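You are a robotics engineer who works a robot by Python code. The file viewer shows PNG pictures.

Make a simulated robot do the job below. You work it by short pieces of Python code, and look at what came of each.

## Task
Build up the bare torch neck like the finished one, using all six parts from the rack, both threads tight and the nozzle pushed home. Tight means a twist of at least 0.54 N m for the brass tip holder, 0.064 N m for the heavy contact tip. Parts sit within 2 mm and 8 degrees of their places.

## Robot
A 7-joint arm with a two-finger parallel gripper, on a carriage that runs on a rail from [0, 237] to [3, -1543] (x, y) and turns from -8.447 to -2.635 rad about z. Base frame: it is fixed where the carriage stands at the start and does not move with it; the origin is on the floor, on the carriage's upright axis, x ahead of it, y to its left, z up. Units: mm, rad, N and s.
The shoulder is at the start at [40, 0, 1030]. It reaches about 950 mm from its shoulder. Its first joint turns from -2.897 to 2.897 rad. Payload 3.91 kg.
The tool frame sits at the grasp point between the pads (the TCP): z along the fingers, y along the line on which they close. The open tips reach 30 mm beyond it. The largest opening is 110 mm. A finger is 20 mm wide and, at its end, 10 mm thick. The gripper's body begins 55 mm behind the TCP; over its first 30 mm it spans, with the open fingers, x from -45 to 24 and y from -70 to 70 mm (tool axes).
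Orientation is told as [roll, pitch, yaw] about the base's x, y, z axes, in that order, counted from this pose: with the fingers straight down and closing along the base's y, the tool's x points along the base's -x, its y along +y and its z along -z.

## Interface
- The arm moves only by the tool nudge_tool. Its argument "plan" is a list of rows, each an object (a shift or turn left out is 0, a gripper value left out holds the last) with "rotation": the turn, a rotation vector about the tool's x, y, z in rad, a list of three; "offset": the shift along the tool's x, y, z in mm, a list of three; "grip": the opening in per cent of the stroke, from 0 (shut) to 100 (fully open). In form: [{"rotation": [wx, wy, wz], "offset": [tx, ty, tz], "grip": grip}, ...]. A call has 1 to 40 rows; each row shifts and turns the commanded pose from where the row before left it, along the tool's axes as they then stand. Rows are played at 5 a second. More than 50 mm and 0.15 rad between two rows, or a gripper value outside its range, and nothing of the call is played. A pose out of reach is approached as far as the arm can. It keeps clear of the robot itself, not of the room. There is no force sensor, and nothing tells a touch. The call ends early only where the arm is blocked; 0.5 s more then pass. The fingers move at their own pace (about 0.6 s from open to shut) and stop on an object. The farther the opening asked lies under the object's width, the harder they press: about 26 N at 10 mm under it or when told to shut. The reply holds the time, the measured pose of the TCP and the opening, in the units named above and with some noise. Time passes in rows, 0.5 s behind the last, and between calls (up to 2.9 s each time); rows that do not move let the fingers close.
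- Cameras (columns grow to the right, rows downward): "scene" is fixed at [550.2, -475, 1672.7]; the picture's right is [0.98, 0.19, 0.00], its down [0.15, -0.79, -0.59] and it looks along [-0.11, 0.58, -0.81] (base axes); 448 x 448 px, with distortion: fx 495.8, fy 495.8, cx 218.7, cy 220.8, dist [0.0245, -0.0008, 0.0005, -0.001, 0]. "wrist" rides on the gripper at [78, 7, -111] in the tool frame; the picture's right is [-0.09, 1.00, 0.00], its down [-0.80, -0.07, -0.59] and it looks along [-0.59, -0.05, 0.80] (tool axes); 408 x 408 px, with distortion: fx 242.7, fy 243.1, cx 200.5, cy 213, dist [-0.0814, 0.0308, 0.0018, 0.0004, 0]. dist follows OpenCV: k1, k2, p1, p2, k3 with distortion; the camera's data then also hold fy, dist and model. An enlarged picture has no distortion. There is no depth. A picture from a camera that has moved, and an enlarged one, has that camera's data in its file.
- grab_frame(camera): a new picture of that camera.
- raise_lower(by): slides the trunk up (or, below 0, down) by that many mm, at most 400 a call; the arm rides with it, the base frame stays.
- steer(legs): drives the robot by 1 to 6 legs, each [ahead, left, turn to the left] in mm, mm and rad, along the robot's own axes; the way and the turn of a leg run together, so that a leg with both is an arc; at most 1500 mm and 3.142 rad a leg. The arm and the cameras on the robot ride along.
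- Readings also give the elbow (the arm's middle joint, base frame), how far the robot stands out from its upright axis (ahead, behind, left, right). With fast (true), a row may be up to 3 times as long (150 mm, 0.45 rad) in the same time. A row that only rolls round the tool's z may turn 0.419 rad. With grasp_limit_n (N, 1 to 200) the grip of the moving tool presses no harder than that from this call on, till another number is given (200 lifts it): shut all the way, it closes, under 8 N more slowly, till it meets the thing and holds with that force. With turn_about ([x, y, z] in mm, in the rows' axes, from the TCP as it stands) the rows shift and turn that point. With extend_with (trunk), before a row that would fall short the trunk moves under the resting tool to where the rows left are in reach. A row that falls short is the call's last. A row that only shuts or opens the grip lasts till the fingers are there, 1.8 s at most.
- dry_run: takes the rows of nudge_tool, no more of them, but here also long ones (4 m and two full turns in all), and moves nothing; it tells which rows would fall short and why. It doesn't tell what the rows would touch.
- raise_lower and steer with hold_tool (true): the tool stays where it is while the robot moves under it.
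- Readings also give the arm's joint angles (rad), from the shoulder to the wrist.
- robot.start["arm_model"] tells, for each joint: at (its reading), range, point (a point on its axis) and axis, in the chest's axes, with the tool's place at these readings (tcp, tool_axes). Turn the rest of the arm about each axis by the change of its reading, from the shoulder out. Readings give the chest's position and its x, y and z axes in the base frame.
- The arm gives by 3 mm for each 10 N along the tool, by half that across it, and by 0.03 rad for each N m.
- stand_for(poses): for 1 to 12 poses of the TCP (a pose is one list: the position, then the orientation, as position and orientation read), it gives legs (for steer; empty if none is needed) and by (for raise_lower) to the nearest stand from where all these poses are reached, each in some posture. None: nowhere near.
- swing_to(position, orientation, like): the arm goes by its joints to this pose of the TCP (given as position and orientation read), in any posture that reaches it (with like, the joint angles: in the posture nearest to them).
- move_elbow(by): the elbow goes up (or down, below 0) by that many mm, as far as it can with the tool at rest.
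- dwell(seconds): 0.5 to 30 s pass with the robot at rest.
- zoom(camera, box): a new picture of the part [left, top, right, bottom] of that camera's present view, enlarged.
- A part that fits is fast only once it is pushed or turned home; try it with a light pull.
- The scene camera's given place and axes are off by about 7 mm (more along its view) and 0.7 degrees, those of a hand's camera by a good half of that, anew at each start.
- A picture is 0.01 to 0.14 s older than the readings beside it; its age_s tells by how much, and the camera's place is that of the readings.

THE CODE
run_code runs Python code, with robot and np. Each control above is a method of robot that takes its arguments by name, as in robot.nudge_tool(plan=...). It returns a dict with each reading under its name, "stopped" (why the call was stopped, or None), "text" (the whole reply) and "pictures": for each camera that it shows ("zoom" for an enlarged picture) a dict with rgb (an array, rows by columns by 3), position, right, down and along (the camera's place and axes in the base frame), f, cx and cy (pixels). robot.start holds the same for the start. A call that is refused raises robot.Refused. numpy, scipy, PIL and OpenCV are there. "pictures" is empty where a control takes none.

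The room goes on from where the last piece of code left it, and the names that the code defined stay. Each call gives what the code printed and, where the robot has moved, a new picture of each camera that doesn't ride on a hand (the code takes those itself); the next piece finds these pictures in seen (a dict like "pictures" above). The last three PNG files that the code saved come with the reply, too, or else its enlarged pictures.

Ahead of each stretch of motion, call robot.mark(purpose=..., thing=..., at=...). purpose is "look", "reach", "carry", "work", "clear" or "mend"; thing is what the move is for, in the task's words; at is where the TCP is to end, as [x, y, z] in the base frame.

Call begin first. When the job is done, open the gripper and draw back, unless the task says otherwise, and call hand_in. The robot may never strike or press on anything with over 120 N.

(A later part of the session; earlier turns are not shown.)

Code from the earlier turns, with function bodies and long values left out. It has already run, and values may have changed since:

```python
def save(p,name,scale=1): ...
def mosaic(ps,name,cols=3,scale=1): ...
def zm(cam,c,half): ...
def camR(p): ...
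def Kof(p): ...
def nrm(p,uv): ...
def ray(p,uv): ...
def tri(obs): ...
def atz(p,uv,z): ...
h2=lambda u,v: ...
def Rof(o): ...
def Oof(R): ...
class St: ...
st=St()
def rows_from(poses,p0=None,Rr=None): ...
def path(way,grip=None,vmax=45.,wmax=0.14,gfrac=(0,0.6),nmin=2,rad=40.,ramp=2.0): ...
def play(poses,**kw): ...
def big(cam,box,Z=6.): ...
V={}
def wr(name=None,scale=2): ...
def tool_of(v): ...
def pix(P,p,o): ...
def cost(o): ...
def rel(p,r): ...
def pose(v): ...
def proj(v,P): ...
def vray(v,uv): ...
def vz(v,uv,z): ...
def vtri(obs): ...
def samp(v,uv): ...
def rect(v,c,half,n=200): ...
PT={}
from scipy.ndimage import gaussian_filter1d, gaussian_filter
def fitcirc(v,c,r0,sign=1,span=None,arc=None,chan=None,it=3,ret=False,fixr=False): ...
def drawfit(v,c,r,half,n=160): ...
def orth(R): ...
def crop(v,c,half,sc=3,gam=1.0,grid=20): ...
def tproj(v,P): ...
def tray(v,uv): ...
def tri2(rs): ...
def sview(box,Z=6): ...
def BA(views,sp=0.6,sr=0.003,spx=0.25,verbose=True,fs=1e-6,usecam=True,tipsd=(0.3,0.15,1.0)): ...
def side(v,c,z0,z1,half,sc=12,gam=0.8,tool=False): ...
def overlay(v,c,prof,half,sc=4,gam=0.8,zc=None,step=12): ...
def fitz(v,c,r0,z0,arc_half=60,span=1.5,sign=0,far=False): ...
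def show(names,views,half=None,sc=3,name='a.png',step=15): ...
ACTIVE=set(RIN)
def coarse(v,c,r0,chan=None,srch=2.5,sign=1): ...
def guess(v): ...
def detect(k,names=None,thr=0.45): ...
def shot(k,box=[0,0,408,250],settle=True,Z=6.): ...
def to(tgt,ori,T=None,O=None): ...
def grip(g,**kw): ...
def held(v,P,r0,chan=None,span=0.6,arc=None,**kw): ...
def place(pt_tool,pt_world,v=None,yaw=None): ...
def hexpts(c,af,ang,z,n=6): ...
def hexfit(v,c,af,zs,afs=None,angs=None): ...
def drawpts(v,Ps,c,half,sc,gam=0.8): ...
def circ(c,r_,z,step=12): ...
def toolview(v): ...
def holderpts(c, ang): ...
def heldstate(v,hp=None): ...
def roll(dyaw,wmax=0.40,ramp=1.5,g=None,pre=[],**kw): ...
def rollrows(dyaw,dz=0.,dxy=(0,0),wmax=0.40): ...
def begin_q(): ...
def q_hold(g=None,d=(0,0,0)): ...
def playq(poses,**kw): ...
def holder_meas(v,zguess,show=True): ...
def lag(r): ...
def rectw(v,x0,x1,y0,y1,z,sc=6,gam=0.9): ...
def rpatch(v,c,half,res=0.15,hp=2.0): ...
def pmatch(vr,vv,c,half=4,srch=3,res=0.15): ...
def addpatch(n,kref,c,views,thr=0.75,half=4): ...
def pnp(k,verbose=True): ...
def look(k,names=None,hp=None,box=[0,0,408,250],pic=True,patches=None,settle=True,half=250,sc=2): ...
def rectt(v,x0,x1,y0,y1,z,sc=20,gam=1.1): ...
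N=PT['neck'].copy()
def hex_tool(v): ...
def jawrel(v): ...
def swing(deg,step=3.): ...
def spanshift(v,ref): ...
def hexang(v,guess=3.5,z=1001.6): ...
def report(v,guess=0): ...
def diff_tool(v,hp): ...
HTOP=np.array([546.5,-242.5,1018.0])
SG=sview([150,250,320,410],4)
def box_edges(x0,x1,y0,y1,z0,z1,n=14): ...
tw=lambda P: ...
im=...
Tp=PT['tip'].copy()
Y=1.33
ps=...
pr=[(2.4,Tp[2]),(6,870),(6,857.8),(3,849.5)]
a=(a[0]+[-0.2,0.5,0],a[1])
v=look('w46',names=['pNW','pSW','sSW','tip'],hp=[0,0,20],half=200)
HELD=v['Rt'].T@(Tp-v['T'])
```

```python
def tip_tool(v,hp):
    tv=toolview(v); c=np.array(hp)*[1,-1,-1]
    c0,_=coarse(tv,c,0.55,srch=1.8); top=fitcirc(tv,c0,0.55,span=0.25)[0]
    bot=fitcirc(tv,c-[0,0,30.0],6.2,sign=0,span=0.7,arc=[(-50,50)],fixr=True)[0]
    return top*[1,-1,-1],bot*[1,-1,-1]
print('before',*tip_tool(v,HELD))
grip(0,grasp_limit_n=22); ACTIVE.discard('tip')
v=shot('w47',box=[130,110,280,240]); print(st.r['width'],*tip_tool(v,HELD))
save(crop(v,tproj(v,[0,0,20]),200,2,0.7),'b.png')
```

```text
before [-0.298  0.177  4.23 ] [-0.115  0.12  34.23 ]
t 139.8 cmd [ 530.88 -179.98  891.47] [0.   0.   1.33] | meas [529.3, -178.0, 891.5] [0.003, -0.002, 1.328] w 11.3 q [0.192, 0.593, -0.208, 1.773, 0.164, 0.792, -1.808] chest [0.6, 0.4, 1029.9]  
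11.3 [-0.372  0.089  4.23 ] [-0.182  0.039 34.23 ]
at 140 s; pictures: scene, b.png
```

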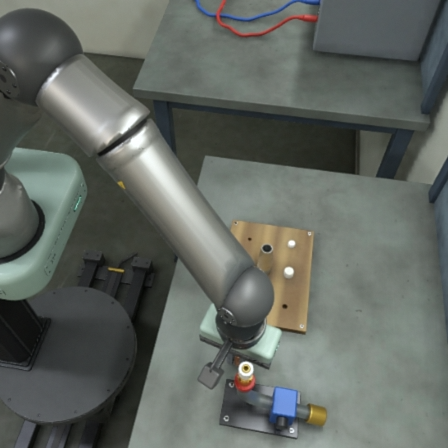

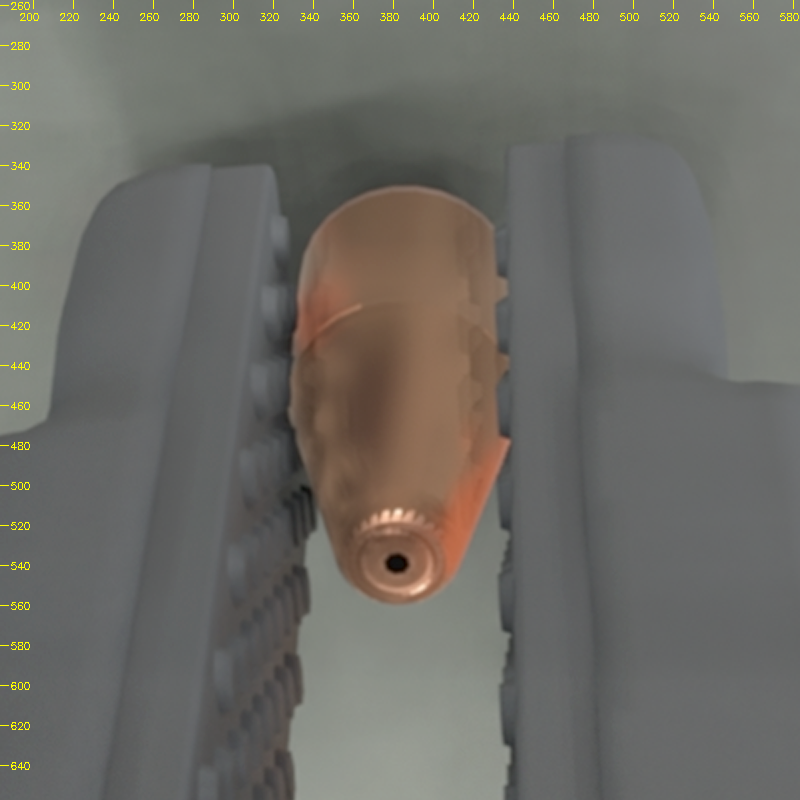

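```python
HELD=np.array([-0.37,0.08,4.23]); RB=np.array([-0.35,0.04,42.25]); Y=2.33
dl=np.array([-1.3,1.4,0]); tg=HTOP+[0,0,5.5]-Rof((-0.002,0.003,Y))@RB-dl
robot.mark(purpose='carry',thing='heavy contact tip',at=[546.3,-242.3,1057])
ps=path([(st.p+[0,0,100],(0,0,st.yaw)),((533,-186,1088),(0,0,1.8)),(tg+[0,0,22],(0,0,Y)),(tg,(0,0,Y))],rad=22,ramp=2.5,vmax=40)
print(len(ps),robot.dry_run(plan=rows_from(ps))['text'],[np.round(p_[0]).tolist() for p_ in ps])
play(ps)
v=look('w48',['hS','pSW','pSE','sSE','sSW','pNW'],[0,0,30],half=200)
print(*tip_tool(v,HELD)); print('bottom - top',v['T']+v['Rt']@RB-HTOP)
a0=np.degrees(np.arctan2(v['C'][1]-N[1],v['C'][0]-N[0]))
print('diffuser',fitcirc(v,[N[0],N[1],1017.4],9.4,sign=0,span=0.6,arc=[(a0-70,a0+70)]),'bore',fitcirc(v,[N[0],N[1],1017.6],3.3,span=0.5,arc=[(a0-60,a0+60)],fixr=True))
```

```text
13 every row is in reach [[531.0, -180.0, 899.0], [531.0, -180.0, 921.0], [531.0, -180.0, 958.0], [531.0, -180.0, 995.0], [532.0, -182.0, 1025.0], [532.0, -184.0, 1052.0], [533.0, -187.0, 1076.0], [536.0, -196.0, 1086.0], [539.0, -209.0, 1088.0], [543.0, -223.0, 1088.0], [546.0, -238.0, 1086.0], [548.0, -244.0, 1073.0], [548.0, -244.0, 1066.0]]
t 143.3 cmd [ 547.92 -244.09 1065.75] [0.   0.   2.33] | meas [547.0, -244.0, 1065.3] [-0.001, -0.002, 2.323] w 11.3 q [0.396, 0.482, -0.075, 1.412, 0.04, 1.251, -2.798] chest [0.6, 0.4, 1030.0]  
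[('hS', 0.88, [-1.7, -1.3]), ('pNW', 'x', 0.2), ('pSE', 0.93, [-0.2, -0.6]), ('pSW', 0.94, [-0.1, -1.4]), ('sSE', 0.95, [-1.4, -0.9]), ('sSW', 'x', 0.13)]
w48 n 5 rms 0.13 true [ 547.35 -242.88 1066.08] [-0.002 -0.002  2.322] true-read [ 0.5  1.   0.6  0.5  0.4 -6.9] true-cmd [-0.57  1.21  0.32] [ 2.6 -0.4 -7.9] w 11.3
[-0.358  0.083  4.23 ] [-0.177  0.071 34.23 ]
bottom - top [ 0.6   -0.04   5.826]
diffuser (array([ 546.577, -242.828, 1017.4  ]), np.float64(9.50768145011399), 0.016790902420236516) bore (array([ 546.716, -242.871, 1017.6  ]), 3.3, 0.06167677257747426)
at 144 s; pictures: scene, b.png
```

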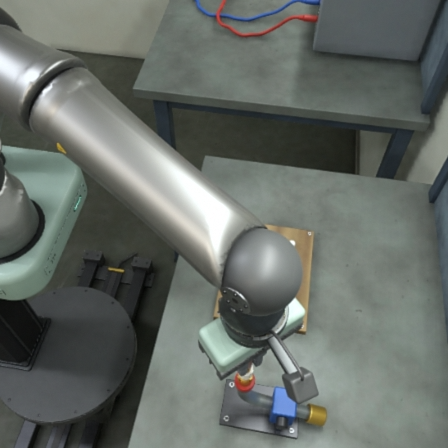

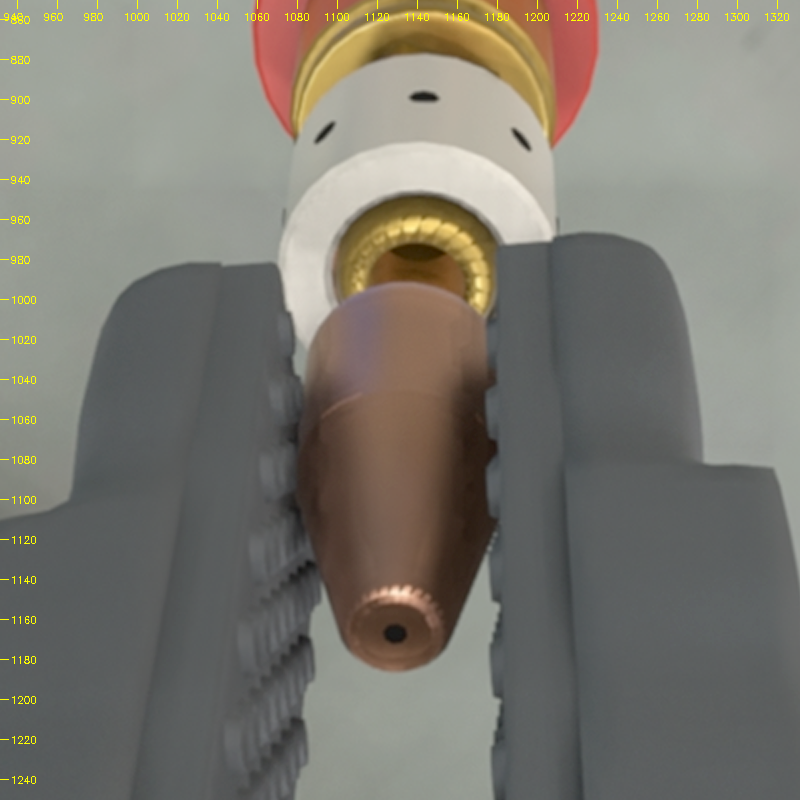

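```python
HTOP=np.array([546.52,-242.58,1018.0]); FT=['hS','pSW','pSE','sSE']
play(path([place(RB,HTOP+[0,0,2],v),place(RB,HTOP+[0,0,-2.5],v)],vmax=2.5,ramp=1.,rad=1))
v=look('w49',FT,[0,0,30],half=200)
print(*tip_tool(v,HELD)); print('bottom - top',v['T']+v['Rt']@RB-HTOP)
```

```text
t 145.0 cmd [ 547.34 -244.13 1057.42] [0.   0.   2.33] | meas [547.0, -243.2, 1056.7] [-0.002, -0.001, 2.331] w 11.4 q [0.398, 0.485, -0.072, 1.431, 0.038, 1.229, -2.805] chest [0.8, 0.3, 1030.0]  
[('hS', 0.89, [0.2, -0.7]), ('pSE', 0.94, [0.3, -0.5]), ('pSW', 0.94, [0.4, -0.6]), ('sSE', 0.95, [0.3, -0.7])]
w49 n 5 rms 0.12 true [ 546.67 -242.71 1057.03] [-0.002 -0.001  2.331] true-read [-0.2  0.5  0.3  0.1  0.5 -0.3] true-cmd [-0.67  1.42 -0.39] [ 2.2 -0.3  0.7] w 11.4
[-0.214  0.069  4.23 ] [ 0.437  0.574 34.23 ]
bottom - top [-0.106  0.187 -3.217]
at 146 s; pictures: scene, b.png
```

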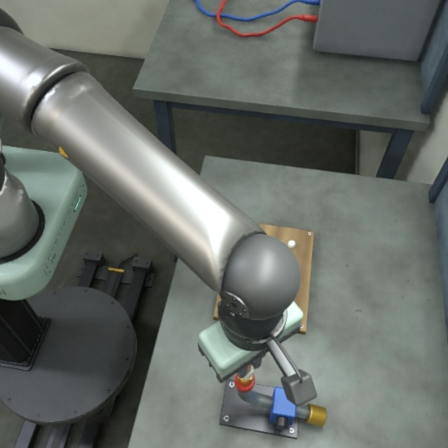

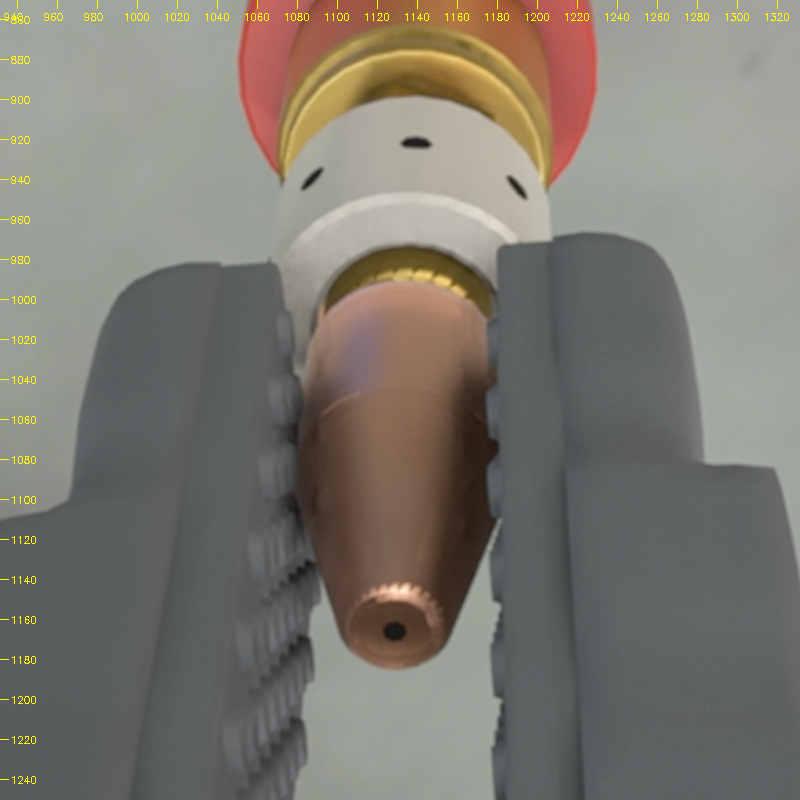

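```python
play(path([(st.p+[0.05,-0.1,-3.0],(0,0,st.yaw))],vmax=2,ramp=1.))
v=look('w50',FT,[0,0,30],half=200)
print(*tip_tool(v,HELD)); print('bottom - top',v['T']+v['Rt']@RB-HTOP)
def tip_z(v,zg):
    """height of the tip's nose, taking it to be on the torch's axis"""
    c=np.array([HTOP[0],HTOP[1],zg]); c0,sc=coarse(v,c,0.55,srch=1.8); top=fitcirc(v,c0,0.55,span=0.25)[0]
    d=top-v['C']; t=((HTOP[:2]-v['C'][:2])@d[:2])/(d[:2]@d[:2]); P=v['C']+t*d; return P
print('nose',tip_z(v,1052))
```

```text
t 146.2 cmd [ 547.39 -244.23 1054.42] [0.   0.   2.33] | meas [546.8, -243.2, 1056.7] [-0.003, 0.001, 2.329] w 11.6 q [0.4, 0.483, -0.072, 1.435, 0.038, 1.223, -2.806] chest [0.6, 0.5, 1030.1]  
[('hS', 0.89, [0.4, -1.0]), ('pSE', 0.93, [0.2, -0.7]), ('pSW', 0.93, [0.3, -0.6]), ('sSE', 0.95, [0.4, -0.9])]
w50 n 5 rms 0.1 true [ 546.61 -242.73 1056.98] [-0.003  0.001  2.33 ] true-read [-0.2  0.5  0.3  0.6  0.1  1.4] true-cmd [-0.78  1.5   2.56] [ 1.9 -2.8  0.4] w 11.6
[-0.195  0.043  4.23 ] [ 0.42  0.56 34.23]
bottom - top [-0.061  0.16  -3.269]
nose [ 546.466 -242.618 1052.77 ]
at 147 s; pictures: scene, b.png
```

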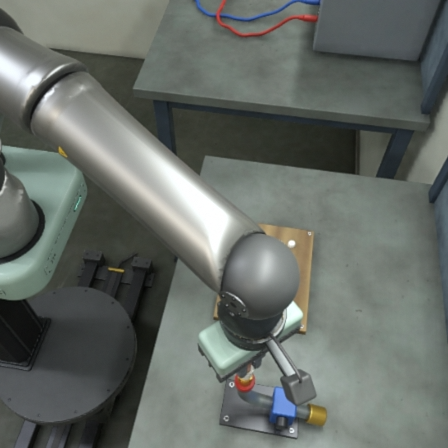

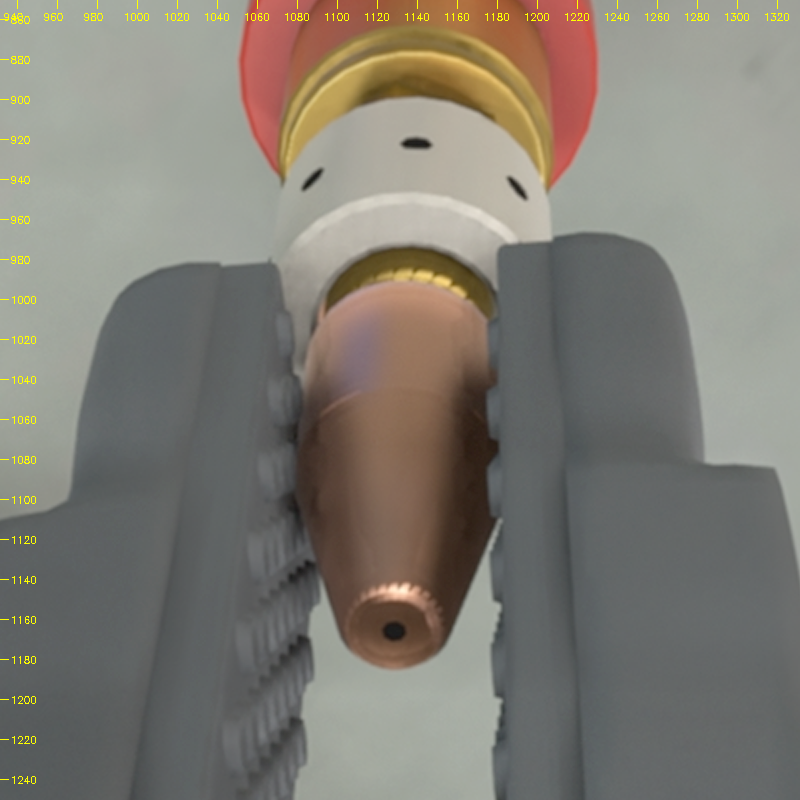

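```python
robot.mark(purpose='work',thing='heavy contact tip',at=[546.5,-242.6,1056])
ST=5.7
ps=begin_q()+rollrows(-ST)
print(robot.dry_run(plan=rows_from(ps))['text'])
playq(ps)
FE=['hS','pNE','pNW','pSW','sSE','sSW']
v=look('w51',FE,[0,0,30],half=200); print('nose',tip_z(v,1051.9),tip_tool(v,HELD)[0])
```

```text
every row is in reach
t 150.5 cmd [ 547.39 -244.23 1054.42] yaw -3.37 | meas [547.5, -243.1, 1056.1] [-0.003, 0.001, 2.909] w 11.6 q [-0.278, 0.829, -1.278, 1.435, 0.796, 1.45, 2.381] elbow [327.0, 43.5, 1276.1]  
[('hS', 0.89, [0.5, -0.4]), ('pNE', 0.63, [0.7, -0.4]), ('pNW', 0.57, [0.6, -0.5]), ('pSW', 0.95, [0.7, -0.5]), ('sSE', 0.96, [0.6, -0.4]), ('sSW', 'bad', 2.19, 0.06)]
w51 n 10 rms 0.15 true [ 546.7  -242.62 1056.02] [-0.003  0.003  2.91 ] true-read [-0.8  0.5 -0.1  0.1 -0.4 -1. ] true-cmd [-0.69  1.61  1.59] [ 2.3 -4.  -3.2] w 11.6
nose [ 546.52  -242.58  1051.677] [-0.129  0.025  4.23 ]
at 151 s; pictures: scene, b.png
```

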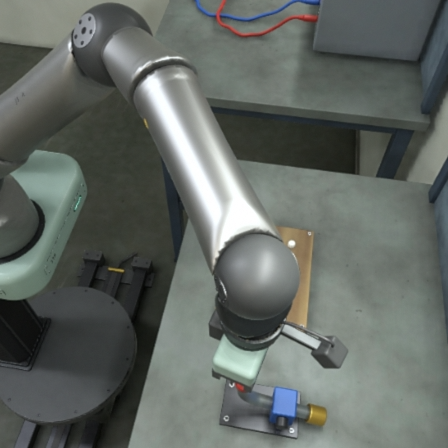

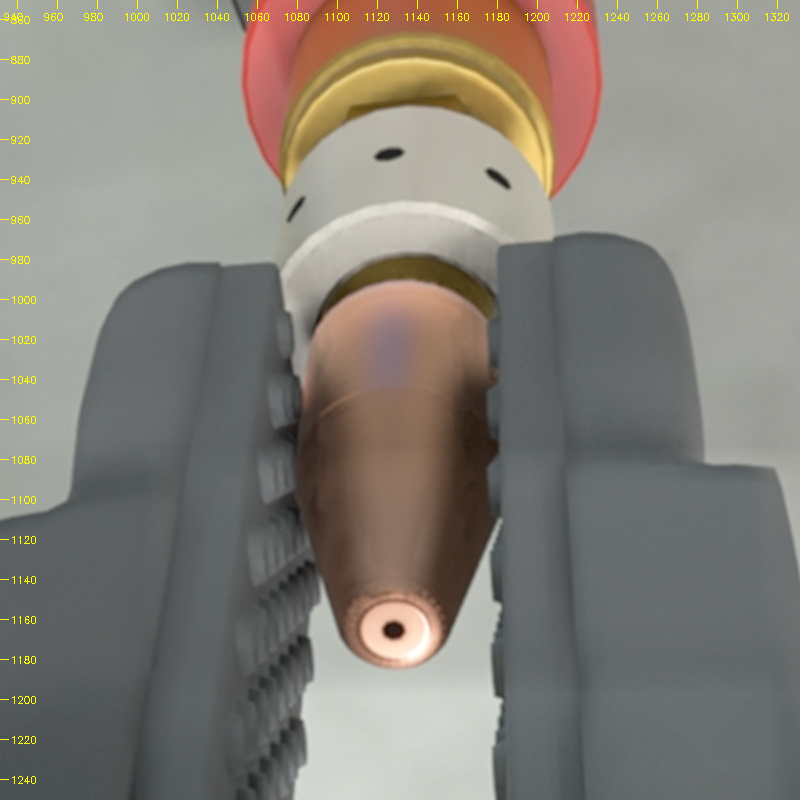

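```python
for i in range(2):
    ps=begin_q()+q_hold(17)+rollrows(ST,dz=0.3 if i==0 else 0)+q_hold()+q_hold(0)+rollrows(-ST,dz=-0.9)
    playq(ps)
    v=look('w52%d'%i,['hS','pSW','sSE','pNE'],[0,0,30],half=200,settle=(i==1)); print('nose',tip_z(v,1050.8-i))
```

```text
t 159.4 cmd [ 547.39 -244.23 1053.82] yaw -3.37 | meas [547.3, -243.3, 1053.7] [-0.003, -0.001, 2.908] w 11.6 q [-0.278, 0.833, -1.274, 1.44, 0.796, 1.447, 2.379] elbow [328.3, 42.6, 1278.1]  
[('hS', 0.9, [0.8, -1.2]), ('pNE', 0.64, [0.3, -1.2]), ('pSW', 0.95, [-0.0, -0.9]), ('sSE', 0.96, [0.6, -1.3])]
w520 n 9 rms 0.14 true [ 546.84 -242.68 1053.53] [-0.005  0.     2.911] true-read [-0.5  0.6 -0.2  1.6 -1.6  3.3] true-cmd [-0.55  1.55 -0.3 ] [ 4.8 -1.3 -1.9] w 11.6
nose [ 546.533 -242.548 1050.506]
t 167.9 cmd [ 547.39 -244.23 1052.92] yaw -3.37 | meas [546.4, -243.1, 1052.3] [-0.002, 0.005, 2.91] w 11.6 q [-0.281, 0.833, -1.278, 1.443, 0.799, 1.442, 2.377] elbow [327.2, 46.0, 1277.4]  
[('hS', 0.9, [-1.0, -0.8]), ('pNE', 0.63, [-0.7, -0.4]), ('pSW', 0.95, [-0.4, -0.6]), ('sSE', 0.96, [-1.0, -0.6])]
w521 n 9 rms 0.15 true [ 546.82 -242.69 1052.72] [-0.003  0.006  2.908] true-read [ 0.4  0.4  0.4  0.6 -0.9 -2.5] true-cmd [-0.57  1.54 -0.2 ] [ 1.4 -6.2 -5.6] w 11.6
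nose [ 546.486 -242.666 1050.318]
at 168 s; pictures: scene, b.png
```

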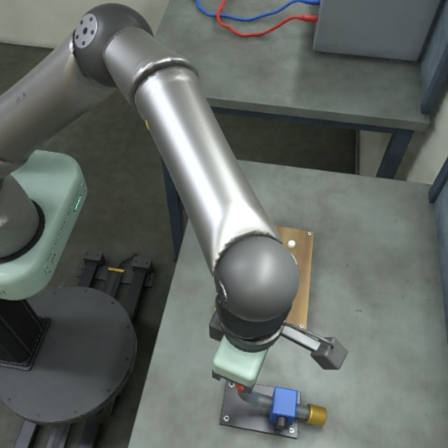

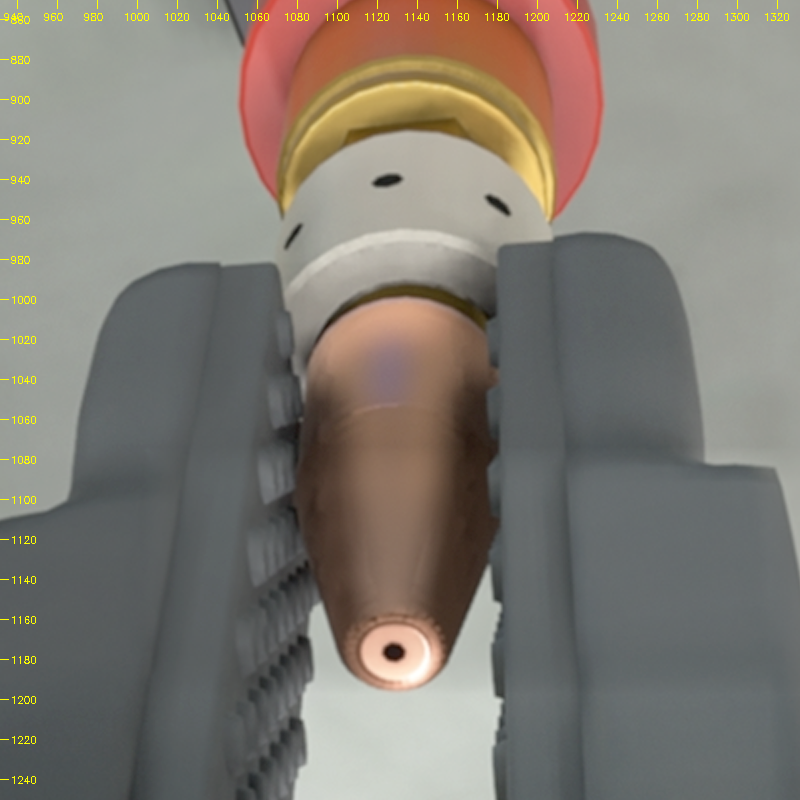

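```python
def shoulder(v,zg):
    c=np.array([HTOP[0],HTOP[1],0]); C=v['C']; a0=np.arctan2(C[1]-c[1],C[0]-c[0]); th=a0+np.radians(np.arange(-30,31,3.)); zz=np.arange(1016,1025,0.02)
    P=np.stack(np.broadcast_arrays((c[0]+6.2*np.cos(th))[:,None],(c[1]+6.2*np.sin(th))[:,None],zz[None]),-1); I=samp(v,proj(v,P)).mean(0)
    rel_=(I[:,0]-I[:,1])/I.sum(1); g=gaussian_filter1d(I.mean(1),8,order=1); m=abs(zz-zg)<1.2
    return round(float(zz[m][g[m].argmax()]),2)
for k,zg in (('w50',1022.7),('w51',1021.8),('w520',1020.8),('w521',1019.9)): print(k,shoulder(V[k],zg))
ps=begin_q()+q_hold(17)+rollrows(ST)+q_hold()+q_hold(0)+rollrows(-ST,dz=-0.9)
playq(ps,grasp_limit_n=200)
v=look('w53',['hS','pSW','sSE'],[0,0,30],half=130,sc=4); print('nose',tip_z(v,1049),shoulder(v,1019))
```

```text
w50 1021.52
w51 1021.34
w520 1020.16
w521 1019.98
t 177.0 cmd [ 547.39 -244.23 1052.02] yaw -3.37 | meas [545.4, -242.4, 1051.3] [-0.004, -0.002, 2.906] w 11.3 q [-0.276, 0.836, -1.272, 1.442, 0.798, 1.445, 2.381] elbow [327.5, 43.3, 1279.2]  
[('hS', 0.9, [-0.9, -0.6]), ('pSW', 0.95, [-0.8, -0.1]), ('sSE', 0.96, [-1.0, -0.5])]
w53 n 8 rms 0.15 true [ 546.04 -242.58 1051.87] [-0.005 -0.001  2.906] true-read [ 0.6 -0.1  0.6  1.  -1.4 -0.3] true-cmd [-1.35  1.65 -0.15] [ 5.3 -0.4 -7.5] w 11.3
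nose [ 546.482 -242.674 1049.046] 1018.88
at 177 s; pictures: scene, b.png
```

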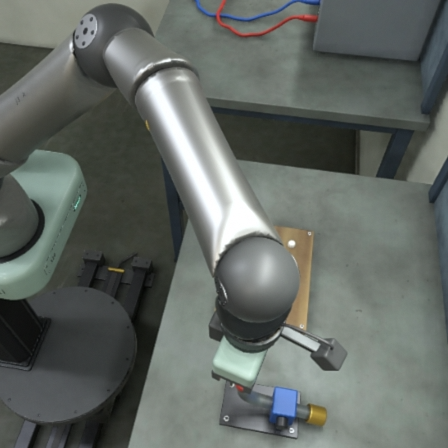

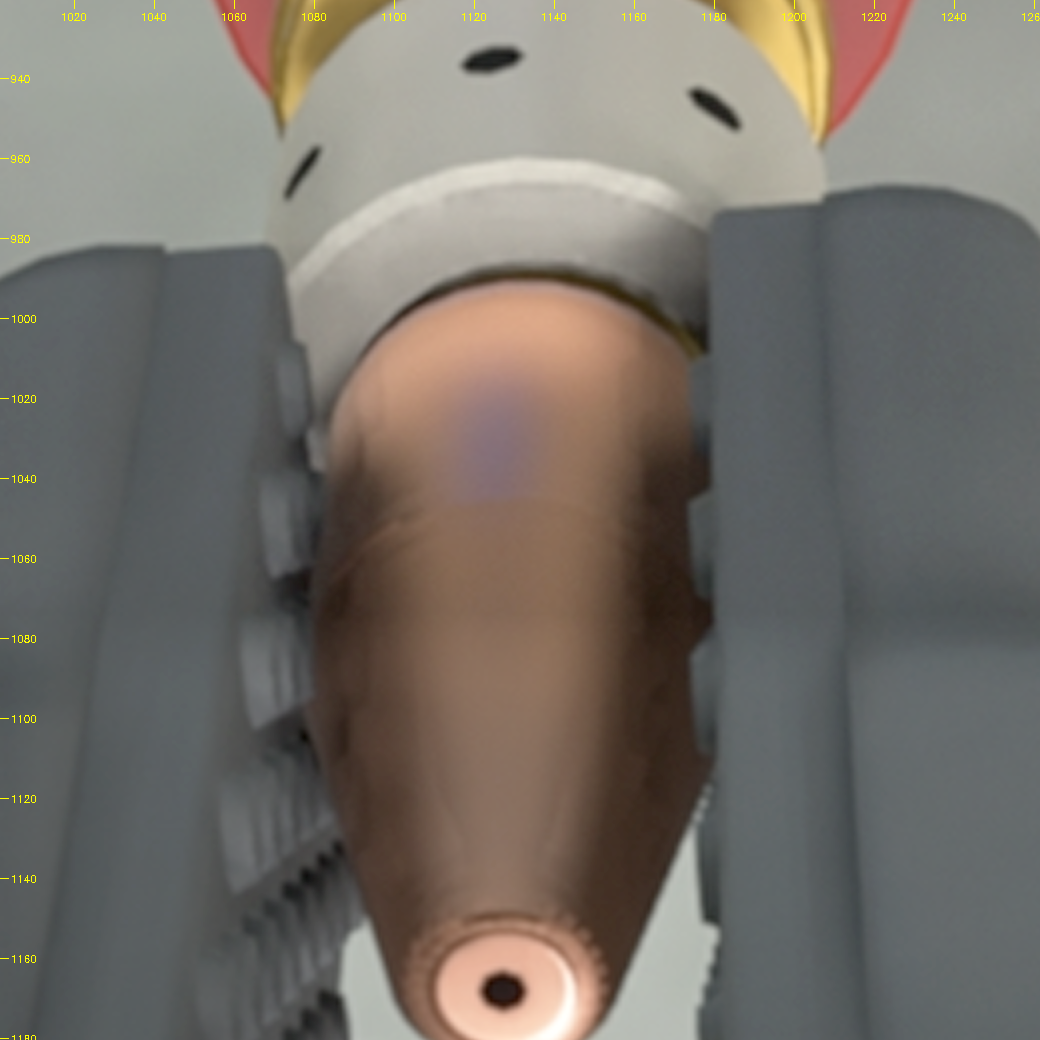

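```python
ps=begin_q()+q_hold(17)+rollrows(ST)+q_hold()+q_hold(0)+rollrows(-ST,dz=-0.6)
playq(ps)
v=look('w54',['hS','pSW','sSE'],[0,0,30],half=130,sc=4); print('nose',tip_z(v,1048.3),shoulder(v,1018.4))
```

```text
t 186.0 cmd [ 547.39 -244.23 1051.42] yaw -3.37 | meas [545.3, -242.3, 1051.2] [-0.003, 0.004, 2.915] w 11.4 q [-0.279, 0.824, -1.262, 1.447, 0.787, 1.431, 2.379] elbow [326.2, 45.6, 1279.3]  
[('hS', 0.89, [-0.8, 0.2]), ('pSW', 0.95, [-0.3, 0.3]), ('sSE', 0.96, [-0.8, 0.3])]
w54 n 8 rms 0.14 true [ 545.76 -242.49 1051.79] [-0.002  0.006  2.911] true-read [ 0.5 -0.2  0.6 -1.1 -0.3 -1.6] true-cmd [-1.63  1.74  0.36] [ 0.4 -6.8 -1.7] w 11.4
nose [ 546.46  -242.732 1048.991] 1018.76
at 186 s; pictures: scene, b.png
```

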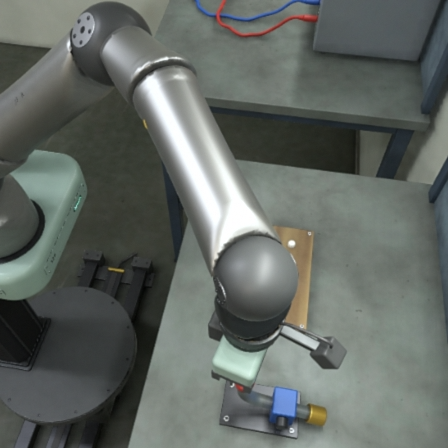

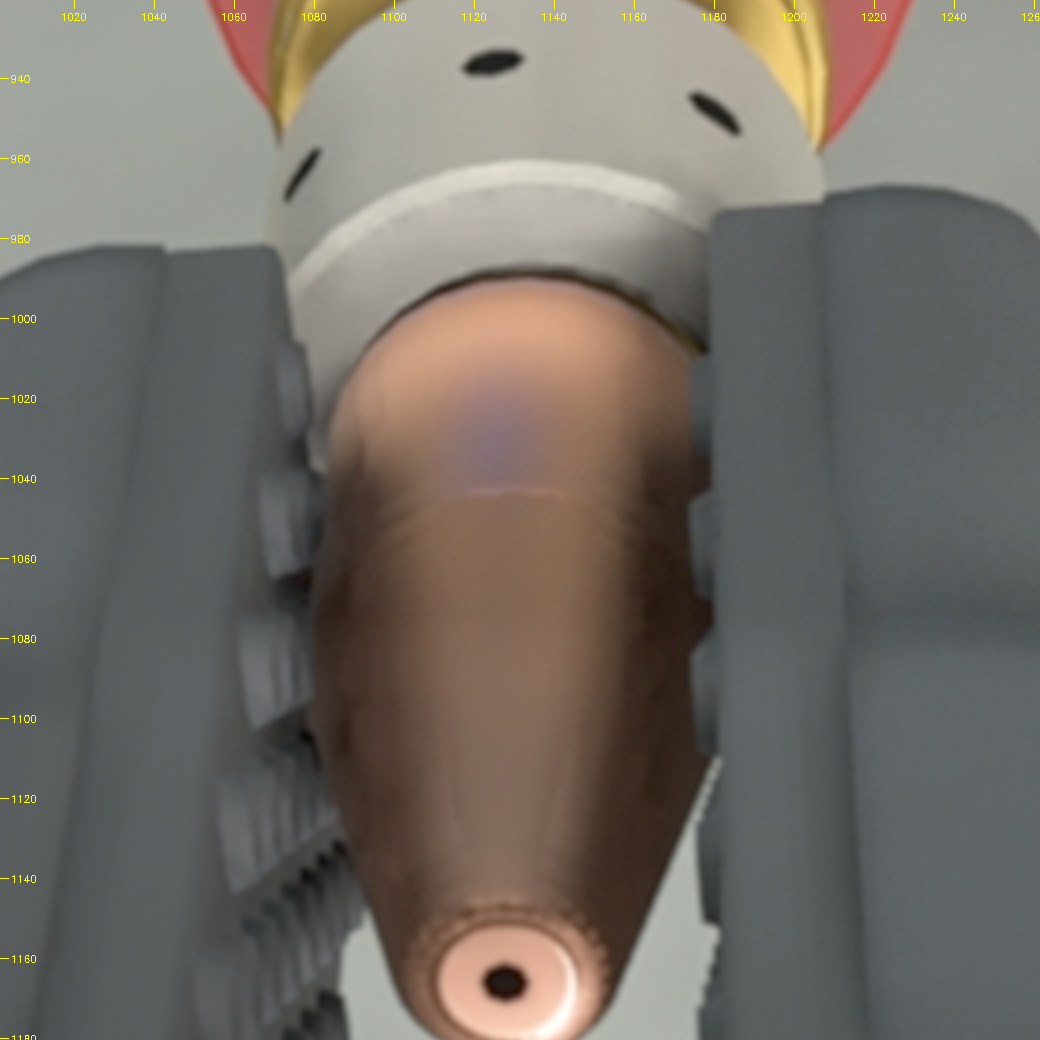

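```python
robot.mark(purpose='clear',thing='heavy contact tip',at=[547,-244,1095])
grip(36)
Z=PT['noz'].copy(); print(Z); Y=-2.7
robot.mark(purpose='reach',thing='nozzle',at=[551.2,-1.5,919])
c=np.array([Z[0]+0.8,Z[1]-1.2,0])
ps=path([(st.p+[0,0,62],(0,0,st.yaw+0.05)),(c+[0,-12,1050],(0,0,Y)),(c+[0,0,985],(0,0,Y)),(c+[0,0,919],(0,0,Y))],rad=35,ramp=3,vmax=40)
print(len(ps),robot.dry_run(plan=rows_from(ps))['text'],[np.round(p_[0]).tolist() for p_ in ps])
play(ps)
v=look('w55',ACTIVE-{'neck'},pic=False); save(v,'a.png',0.55)
HELD=v['Rt'].T@(Z-v['T']); print('nozzle top in tool',HELD)
save(overlay(v,Z,[(9.3,Z[2]),(12.5,915),(12.5,863.4),(8.05,Z[2])],300,2,0.7,step=8),'b.png')
ST_=sview([225,340,275,405],6); print('nose from scene',tip_z(ST_,1048.8)); save(crop(ST_,proj(ST_,[*HTOP[:2],1010]),130,4,0.8,grid=0),'c.png')
```

```text
t 187.1 cmd [ 547.39 -244.23 1051.42] [0.    0.    2.913] | meas [546.3, -241.9, 1051.2] [-0.001, 0.004, 2.912] w 39.3 q [-0.279, 0.824, -1.262, 1.45, 0.787, 1.429, 2.381] chest [0.2, -0.0, 1029.3]  
[551.297  -1.545 938.345]
14 every row is in reach [[547.0, -244.0, 1058.0], [547.0, -244.0, 1076.0], [548.0, -235.0, 1104.0], [548.0, -199.0, 1101.0], [549.0, -163.0, 1091.0], [550.0, -127.0, 1081.0], [551.0, -91.0, 1071.0], [551.0, -55.0, 1061.0], [552.0, -22.0, 1045.0], [552.0, -8.0, 1012.0], [552.0, -3.0, 975.0], [552.0, -3.0, 944.0], [552.0, -3.0, 925.0], [552.0, -3.0, 919.0]]
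t 190.3 cmd [552.1   -2.74 919.  ] [ 0.   0.  -2.7] | meas [551.0, -0.4, 919.3] [0.002, 0.003, -2.709] w 39.3 q [-0.757, 0.822, -1.089, 1.798, 0.838, 1.063, 2.058] chest [0.1, -0.0, 1029.6]  
[('hN', 0.89, [-1.4, 0.6]), ('hS', 0.91, [-1.1, 0.0]), ('noz', 0.59, [-1.5, 0.1]), ('pNW', 0.96, [-1.6, -0.8]), ('sNW', 0.91, [-1.5, 0.7]), ('sSE', 0.95, [-1.0, -0.1])]
w55 n 6 rms 0.47 true [552.01  -0.69 918.8 ] [ 0.002  0.004 -2.708] true-read [ 0.9 -0.4 -0.7  0.5 -1.1  0.6] true-cmd [-0.09  2.05 -0.2 ] [-0.  -4.7 -8.4] w 39.3
nozzle top in tool [ -0.921   0.515 -19.552]
nose from scene [ 546.706 -242.575 1048.978]
at 191 s; pictures: scene, a.png, b.png, c.png
```

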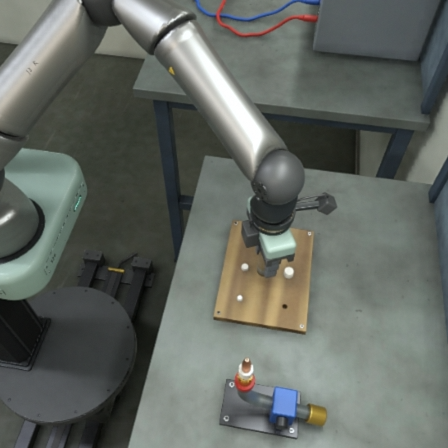

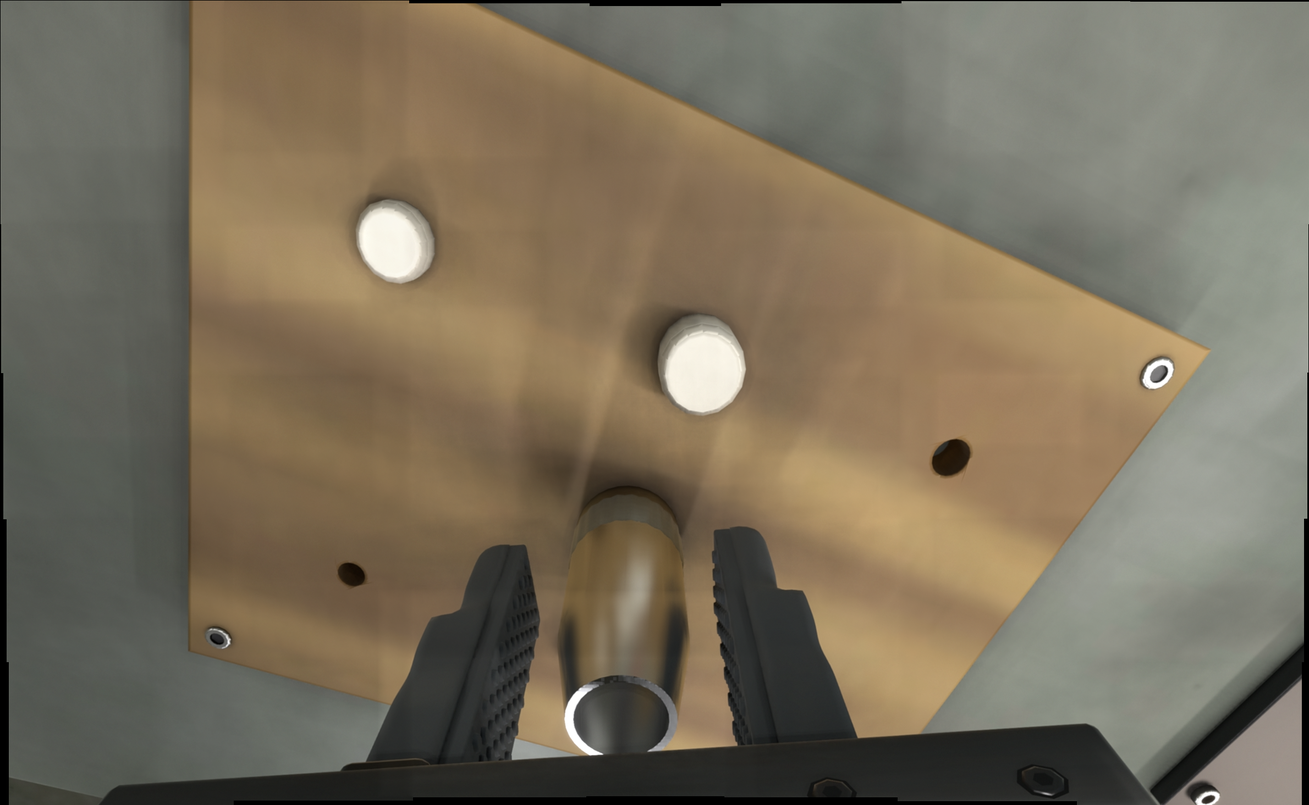

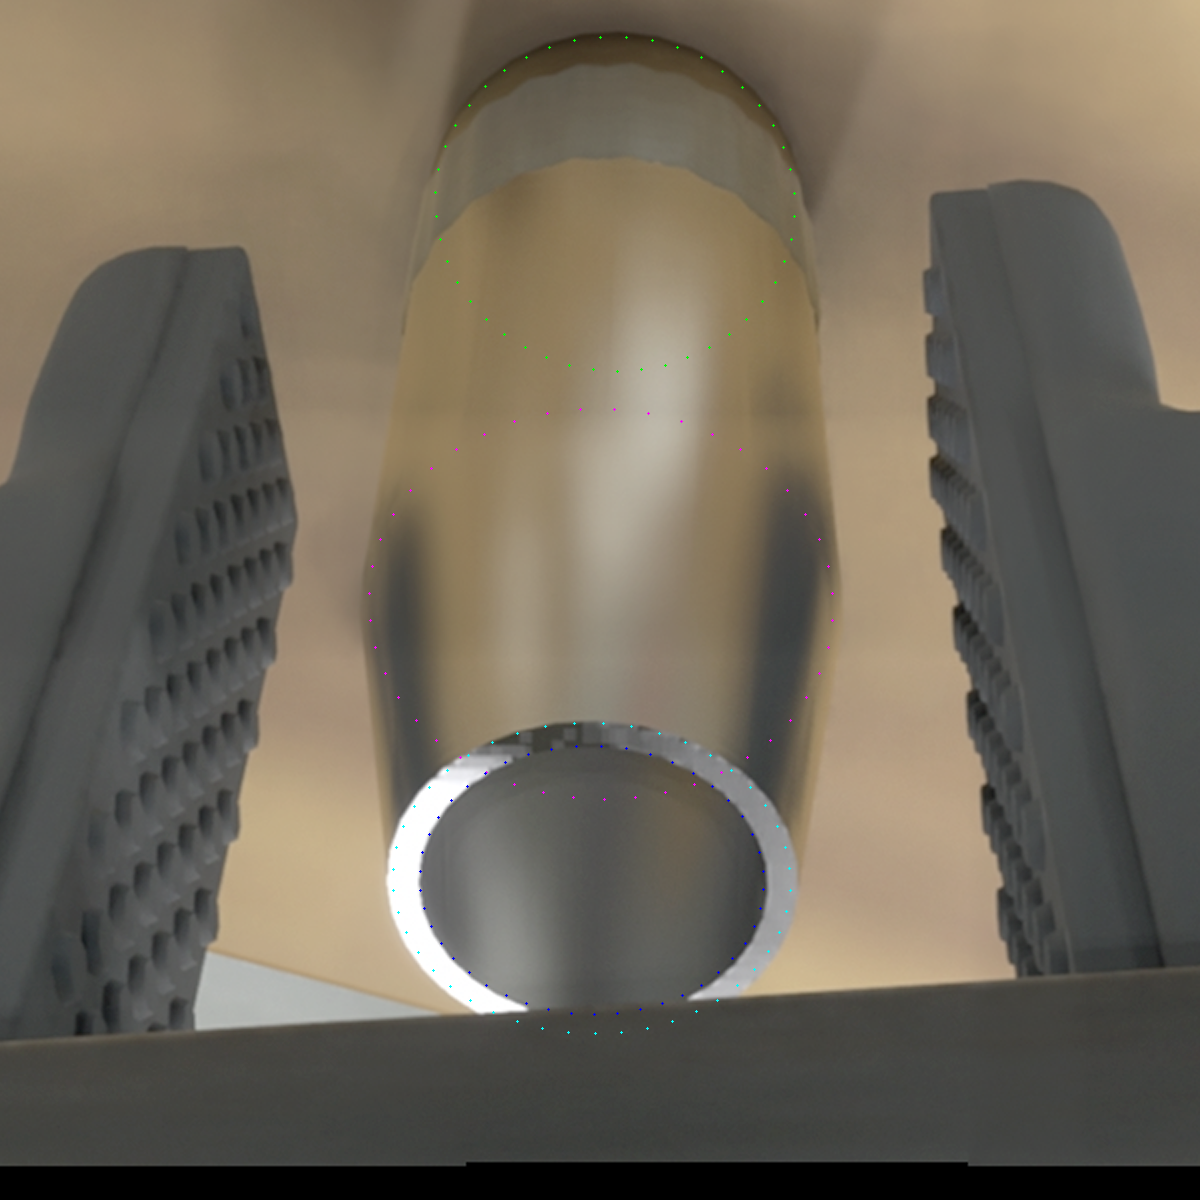

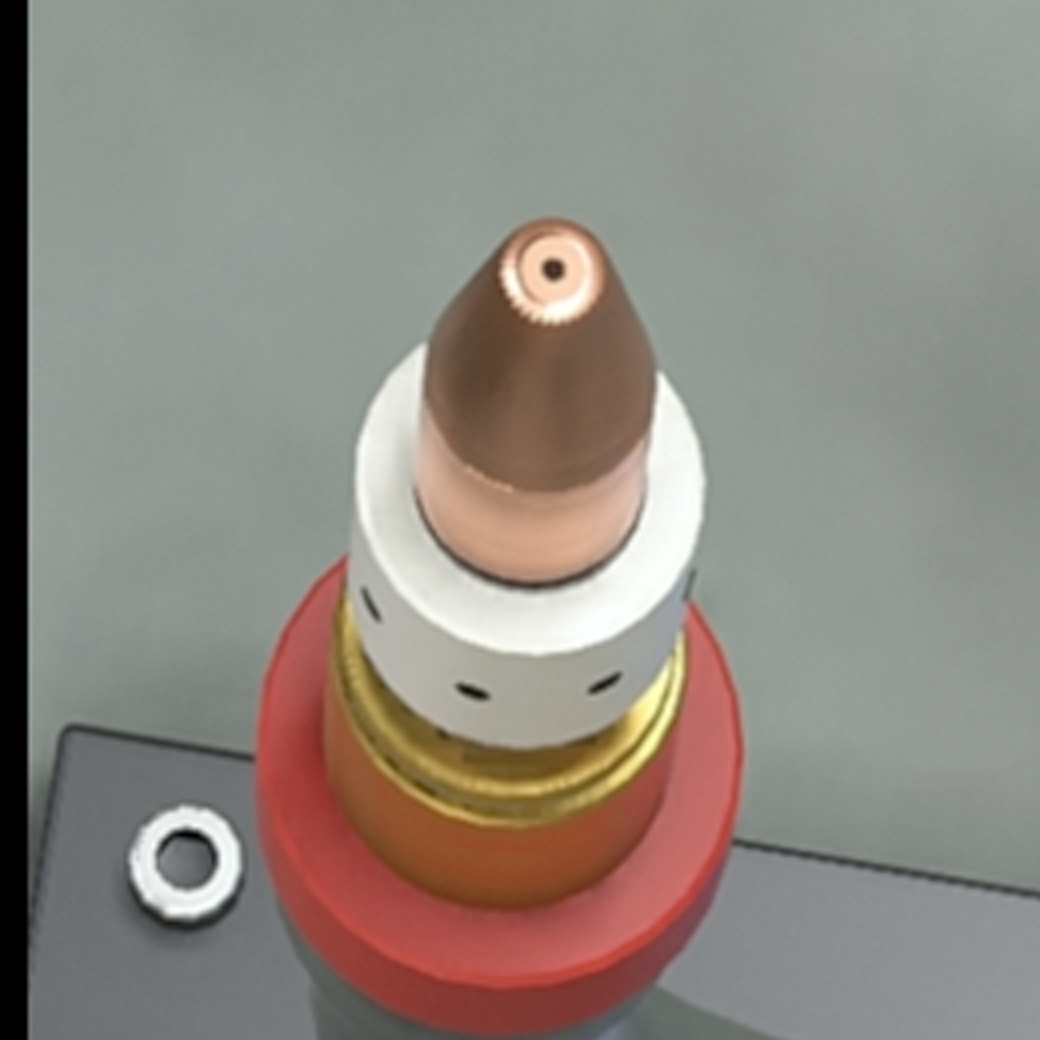

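```python
def noz_tool(v,hp):
    tv=toolview(v); c=np.array(hp)*[1,-1,-1]
    top=fitcirc(tv,c,9.55,sign=0,span=0.7,arc=[(-100,-40),(40,100)],fixr=True)[0]
    tin=fitcirc(tv,c,8.1,sign=1,span=0.7,arc=[(-125,-45),(45,125)],fixr=True)[0]
    bot=fitcirc(tv,c-[0,0,74.8],12.75,sign=0,span=0.8,arc=[(-50,50)],fixr=True)[0]
    return top*[1,-1,-1],tin*[1,-1,-1],bot*[1,-1,-1]
print('before',HELD,*noz_tool(v,HELD))
grip(0); ACTIVE.discard('noz')
v=shot('w56',box=[130,110,280,250]); hp=HELD*[1,0,1]; print(st.r['width'],*noz_tool(v,hp))
save(crop(v,tproj(v,[0,0,15]),290,2,0.7),'b.png')
```

```text
before [ -0.921   0.515 -19.552] [ -0.942   0.54  -19.552] [ -1.062   0.55  -19.552] [-1.059  0.437 55.248]
t 191.3 cmd [552.1   -2.74 919.  ] [ 0.   0.  -2.7] | meas [551.1, -0.2, 919.5] [0.002, 0.003, -2.709] w 25.6 q [-0.759, 0.822, -1.089, 1.798, 0.838, 1.063, 2.058] chest [0.2, -0.0, 1029.6]  
25.6 [ -0.939   0.096 -19.552] [ -1.033   0.106 -19.552] [-1.042  0.014 55.248]
at 192 s; pictures: scene, b.png
```

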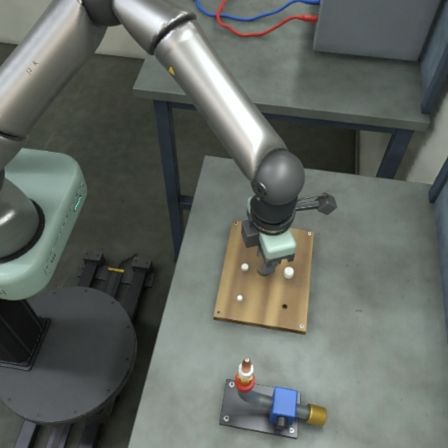

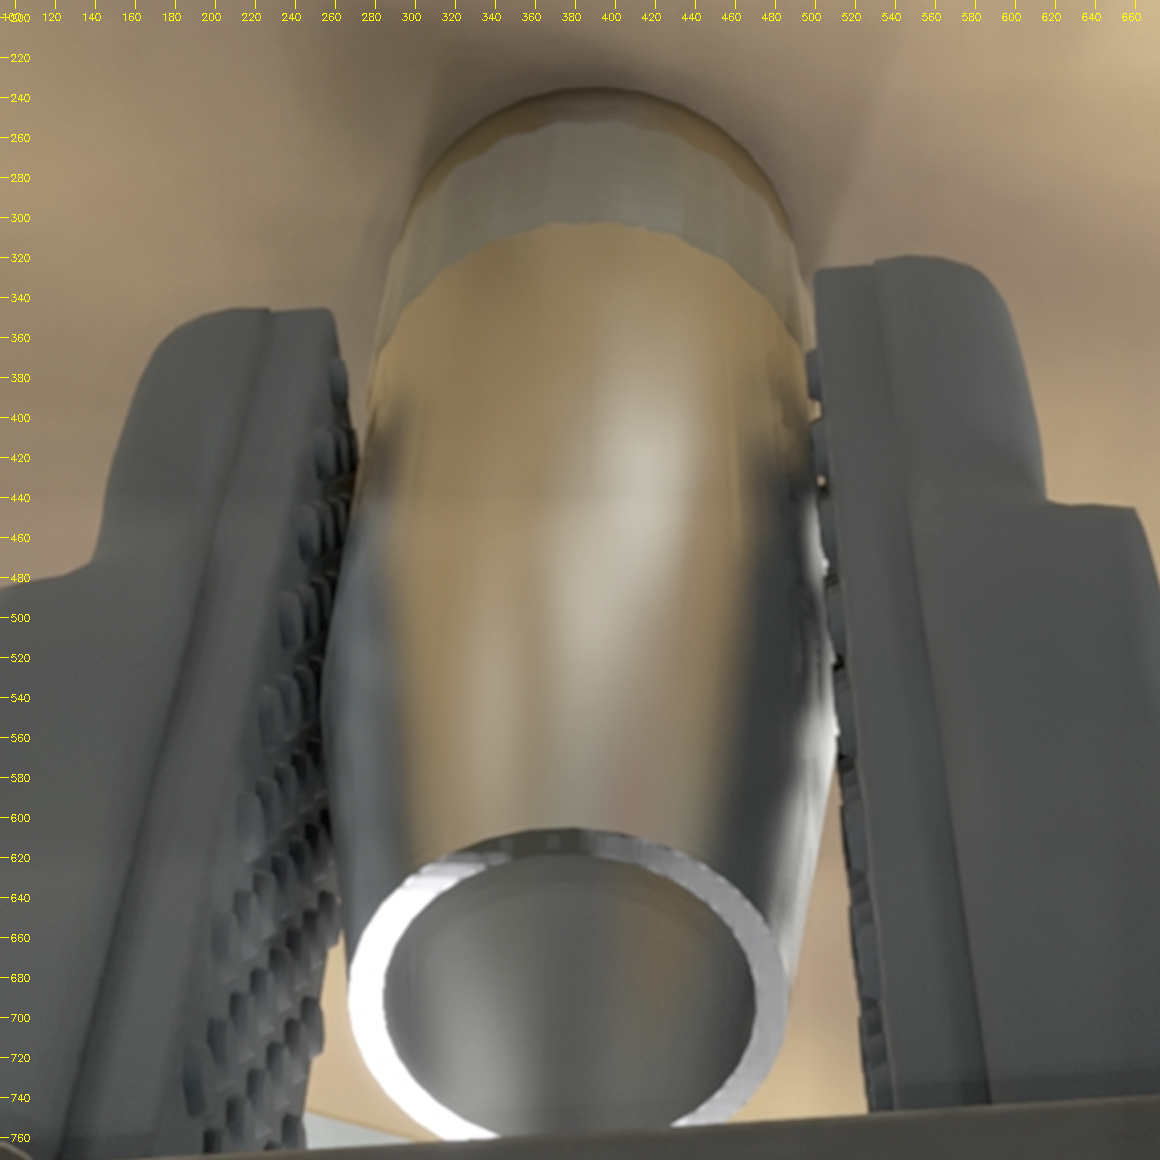

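```python
HELD=np.array([-1.0,0.1,-19.55]); RB=np.array([-1.03,0.02,55.3]); Y=-2.8; AX=np.array([546.55,-242.58])
dl=np.array([-0.9,1.2,0]); tg=np.r_[AX,1024]-Rof((-0.002,0.002,Y))@RB-dl
robot.mark(purpose='carry',thing='nozzle',at=[545.6,-243,1030])
ps=path([(st.p+[0,0,90],(0,0,st.yaw)),(tg+[2,110,75],(0,0,Y)),(tg+[0,0,72],(0,0,Y)),(tg,(0,0,Y))],rad=32,ramp=3.5,vmax=38)
print(len(ps),robot.dry_run(plan=rows_from(ps))['text'],[np.round(p_[0]).tolist() for p_ in ps])
play(ps)
FE=['hS','pNE','pNW','pSW','sSE','sSW']
v=look('w57',FE,[0,0,30],half=290,sc=2)
print(*noz_tool(v,HELD)); print('bottom - axis',v['T']+v['Rt']@RB-np.r_[AX,1018])
```

```text
16 every row is in reach [[552.0, -3.0, 924.0], [552.0, -3.0, 939.0], [552.0, -3.0, 965.0], [552.0, -6.0, 1000.0], [552.0, -23.0, 1031.0], [552.0, -47.0, 1058.0], [551.0, -71.0, 1085.0], [551.0, -95.0, 1111.0], [551.0, -119.0, 1137.0], [550.0, -151.0, 1152.0], [549.0, -186.0, 1153.0], [549.0, -222.0, 1151.0], [548.0, -243.0, 1125.0], [548.0, -244.0, 1100.0], [548.0, -244.0, 1084.0], [548.0, -244.0, 1079.0]]
t 195.3 cmd [ 548.35 -243.56 1079.3 ] [ 0.   0.  -2.8] | meas [547.7, -243.6, 1078.9] [-0.002, 0.001, -2.803] w 25.6 q [-0.232, 0.74, -1.166, 1.388, 0.677, 1.445, 1.89] chest [0.2, -0.0, 1029.7]  
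[('hS', 0.89, [-0.0, -0.6]), ('pNE', 0.92, [-0.2, -0.5]), ('pNW', 0.95, [-0.1, -0.4]), ('pSW', 0.94, [-0.2, -0.4]), ('sSE', 0.95, [-0.1, -0.6]), ('sSW', 0.91, [0.0, -0.4])]
w57 n 14 rms 0.16 true [ 547.43 -243.16 1079.54] [-0.002  0.002 -2.804] true-read [-0.1  0.4  0.2 -0.1 -1.1  0.6] true-cmd [-0.92  0.4   0.24] [ 2.2 -1.4 -4.4] w 25.6
[ -0.936   0.14  -19.55 ] [ -1.028   0.089 -19.55 ] [-1.037 -0.03  55.25 ]
bottom - axis [-0.01  -0.819  6.238]
at 196 s; pictures: scene, b.png
```

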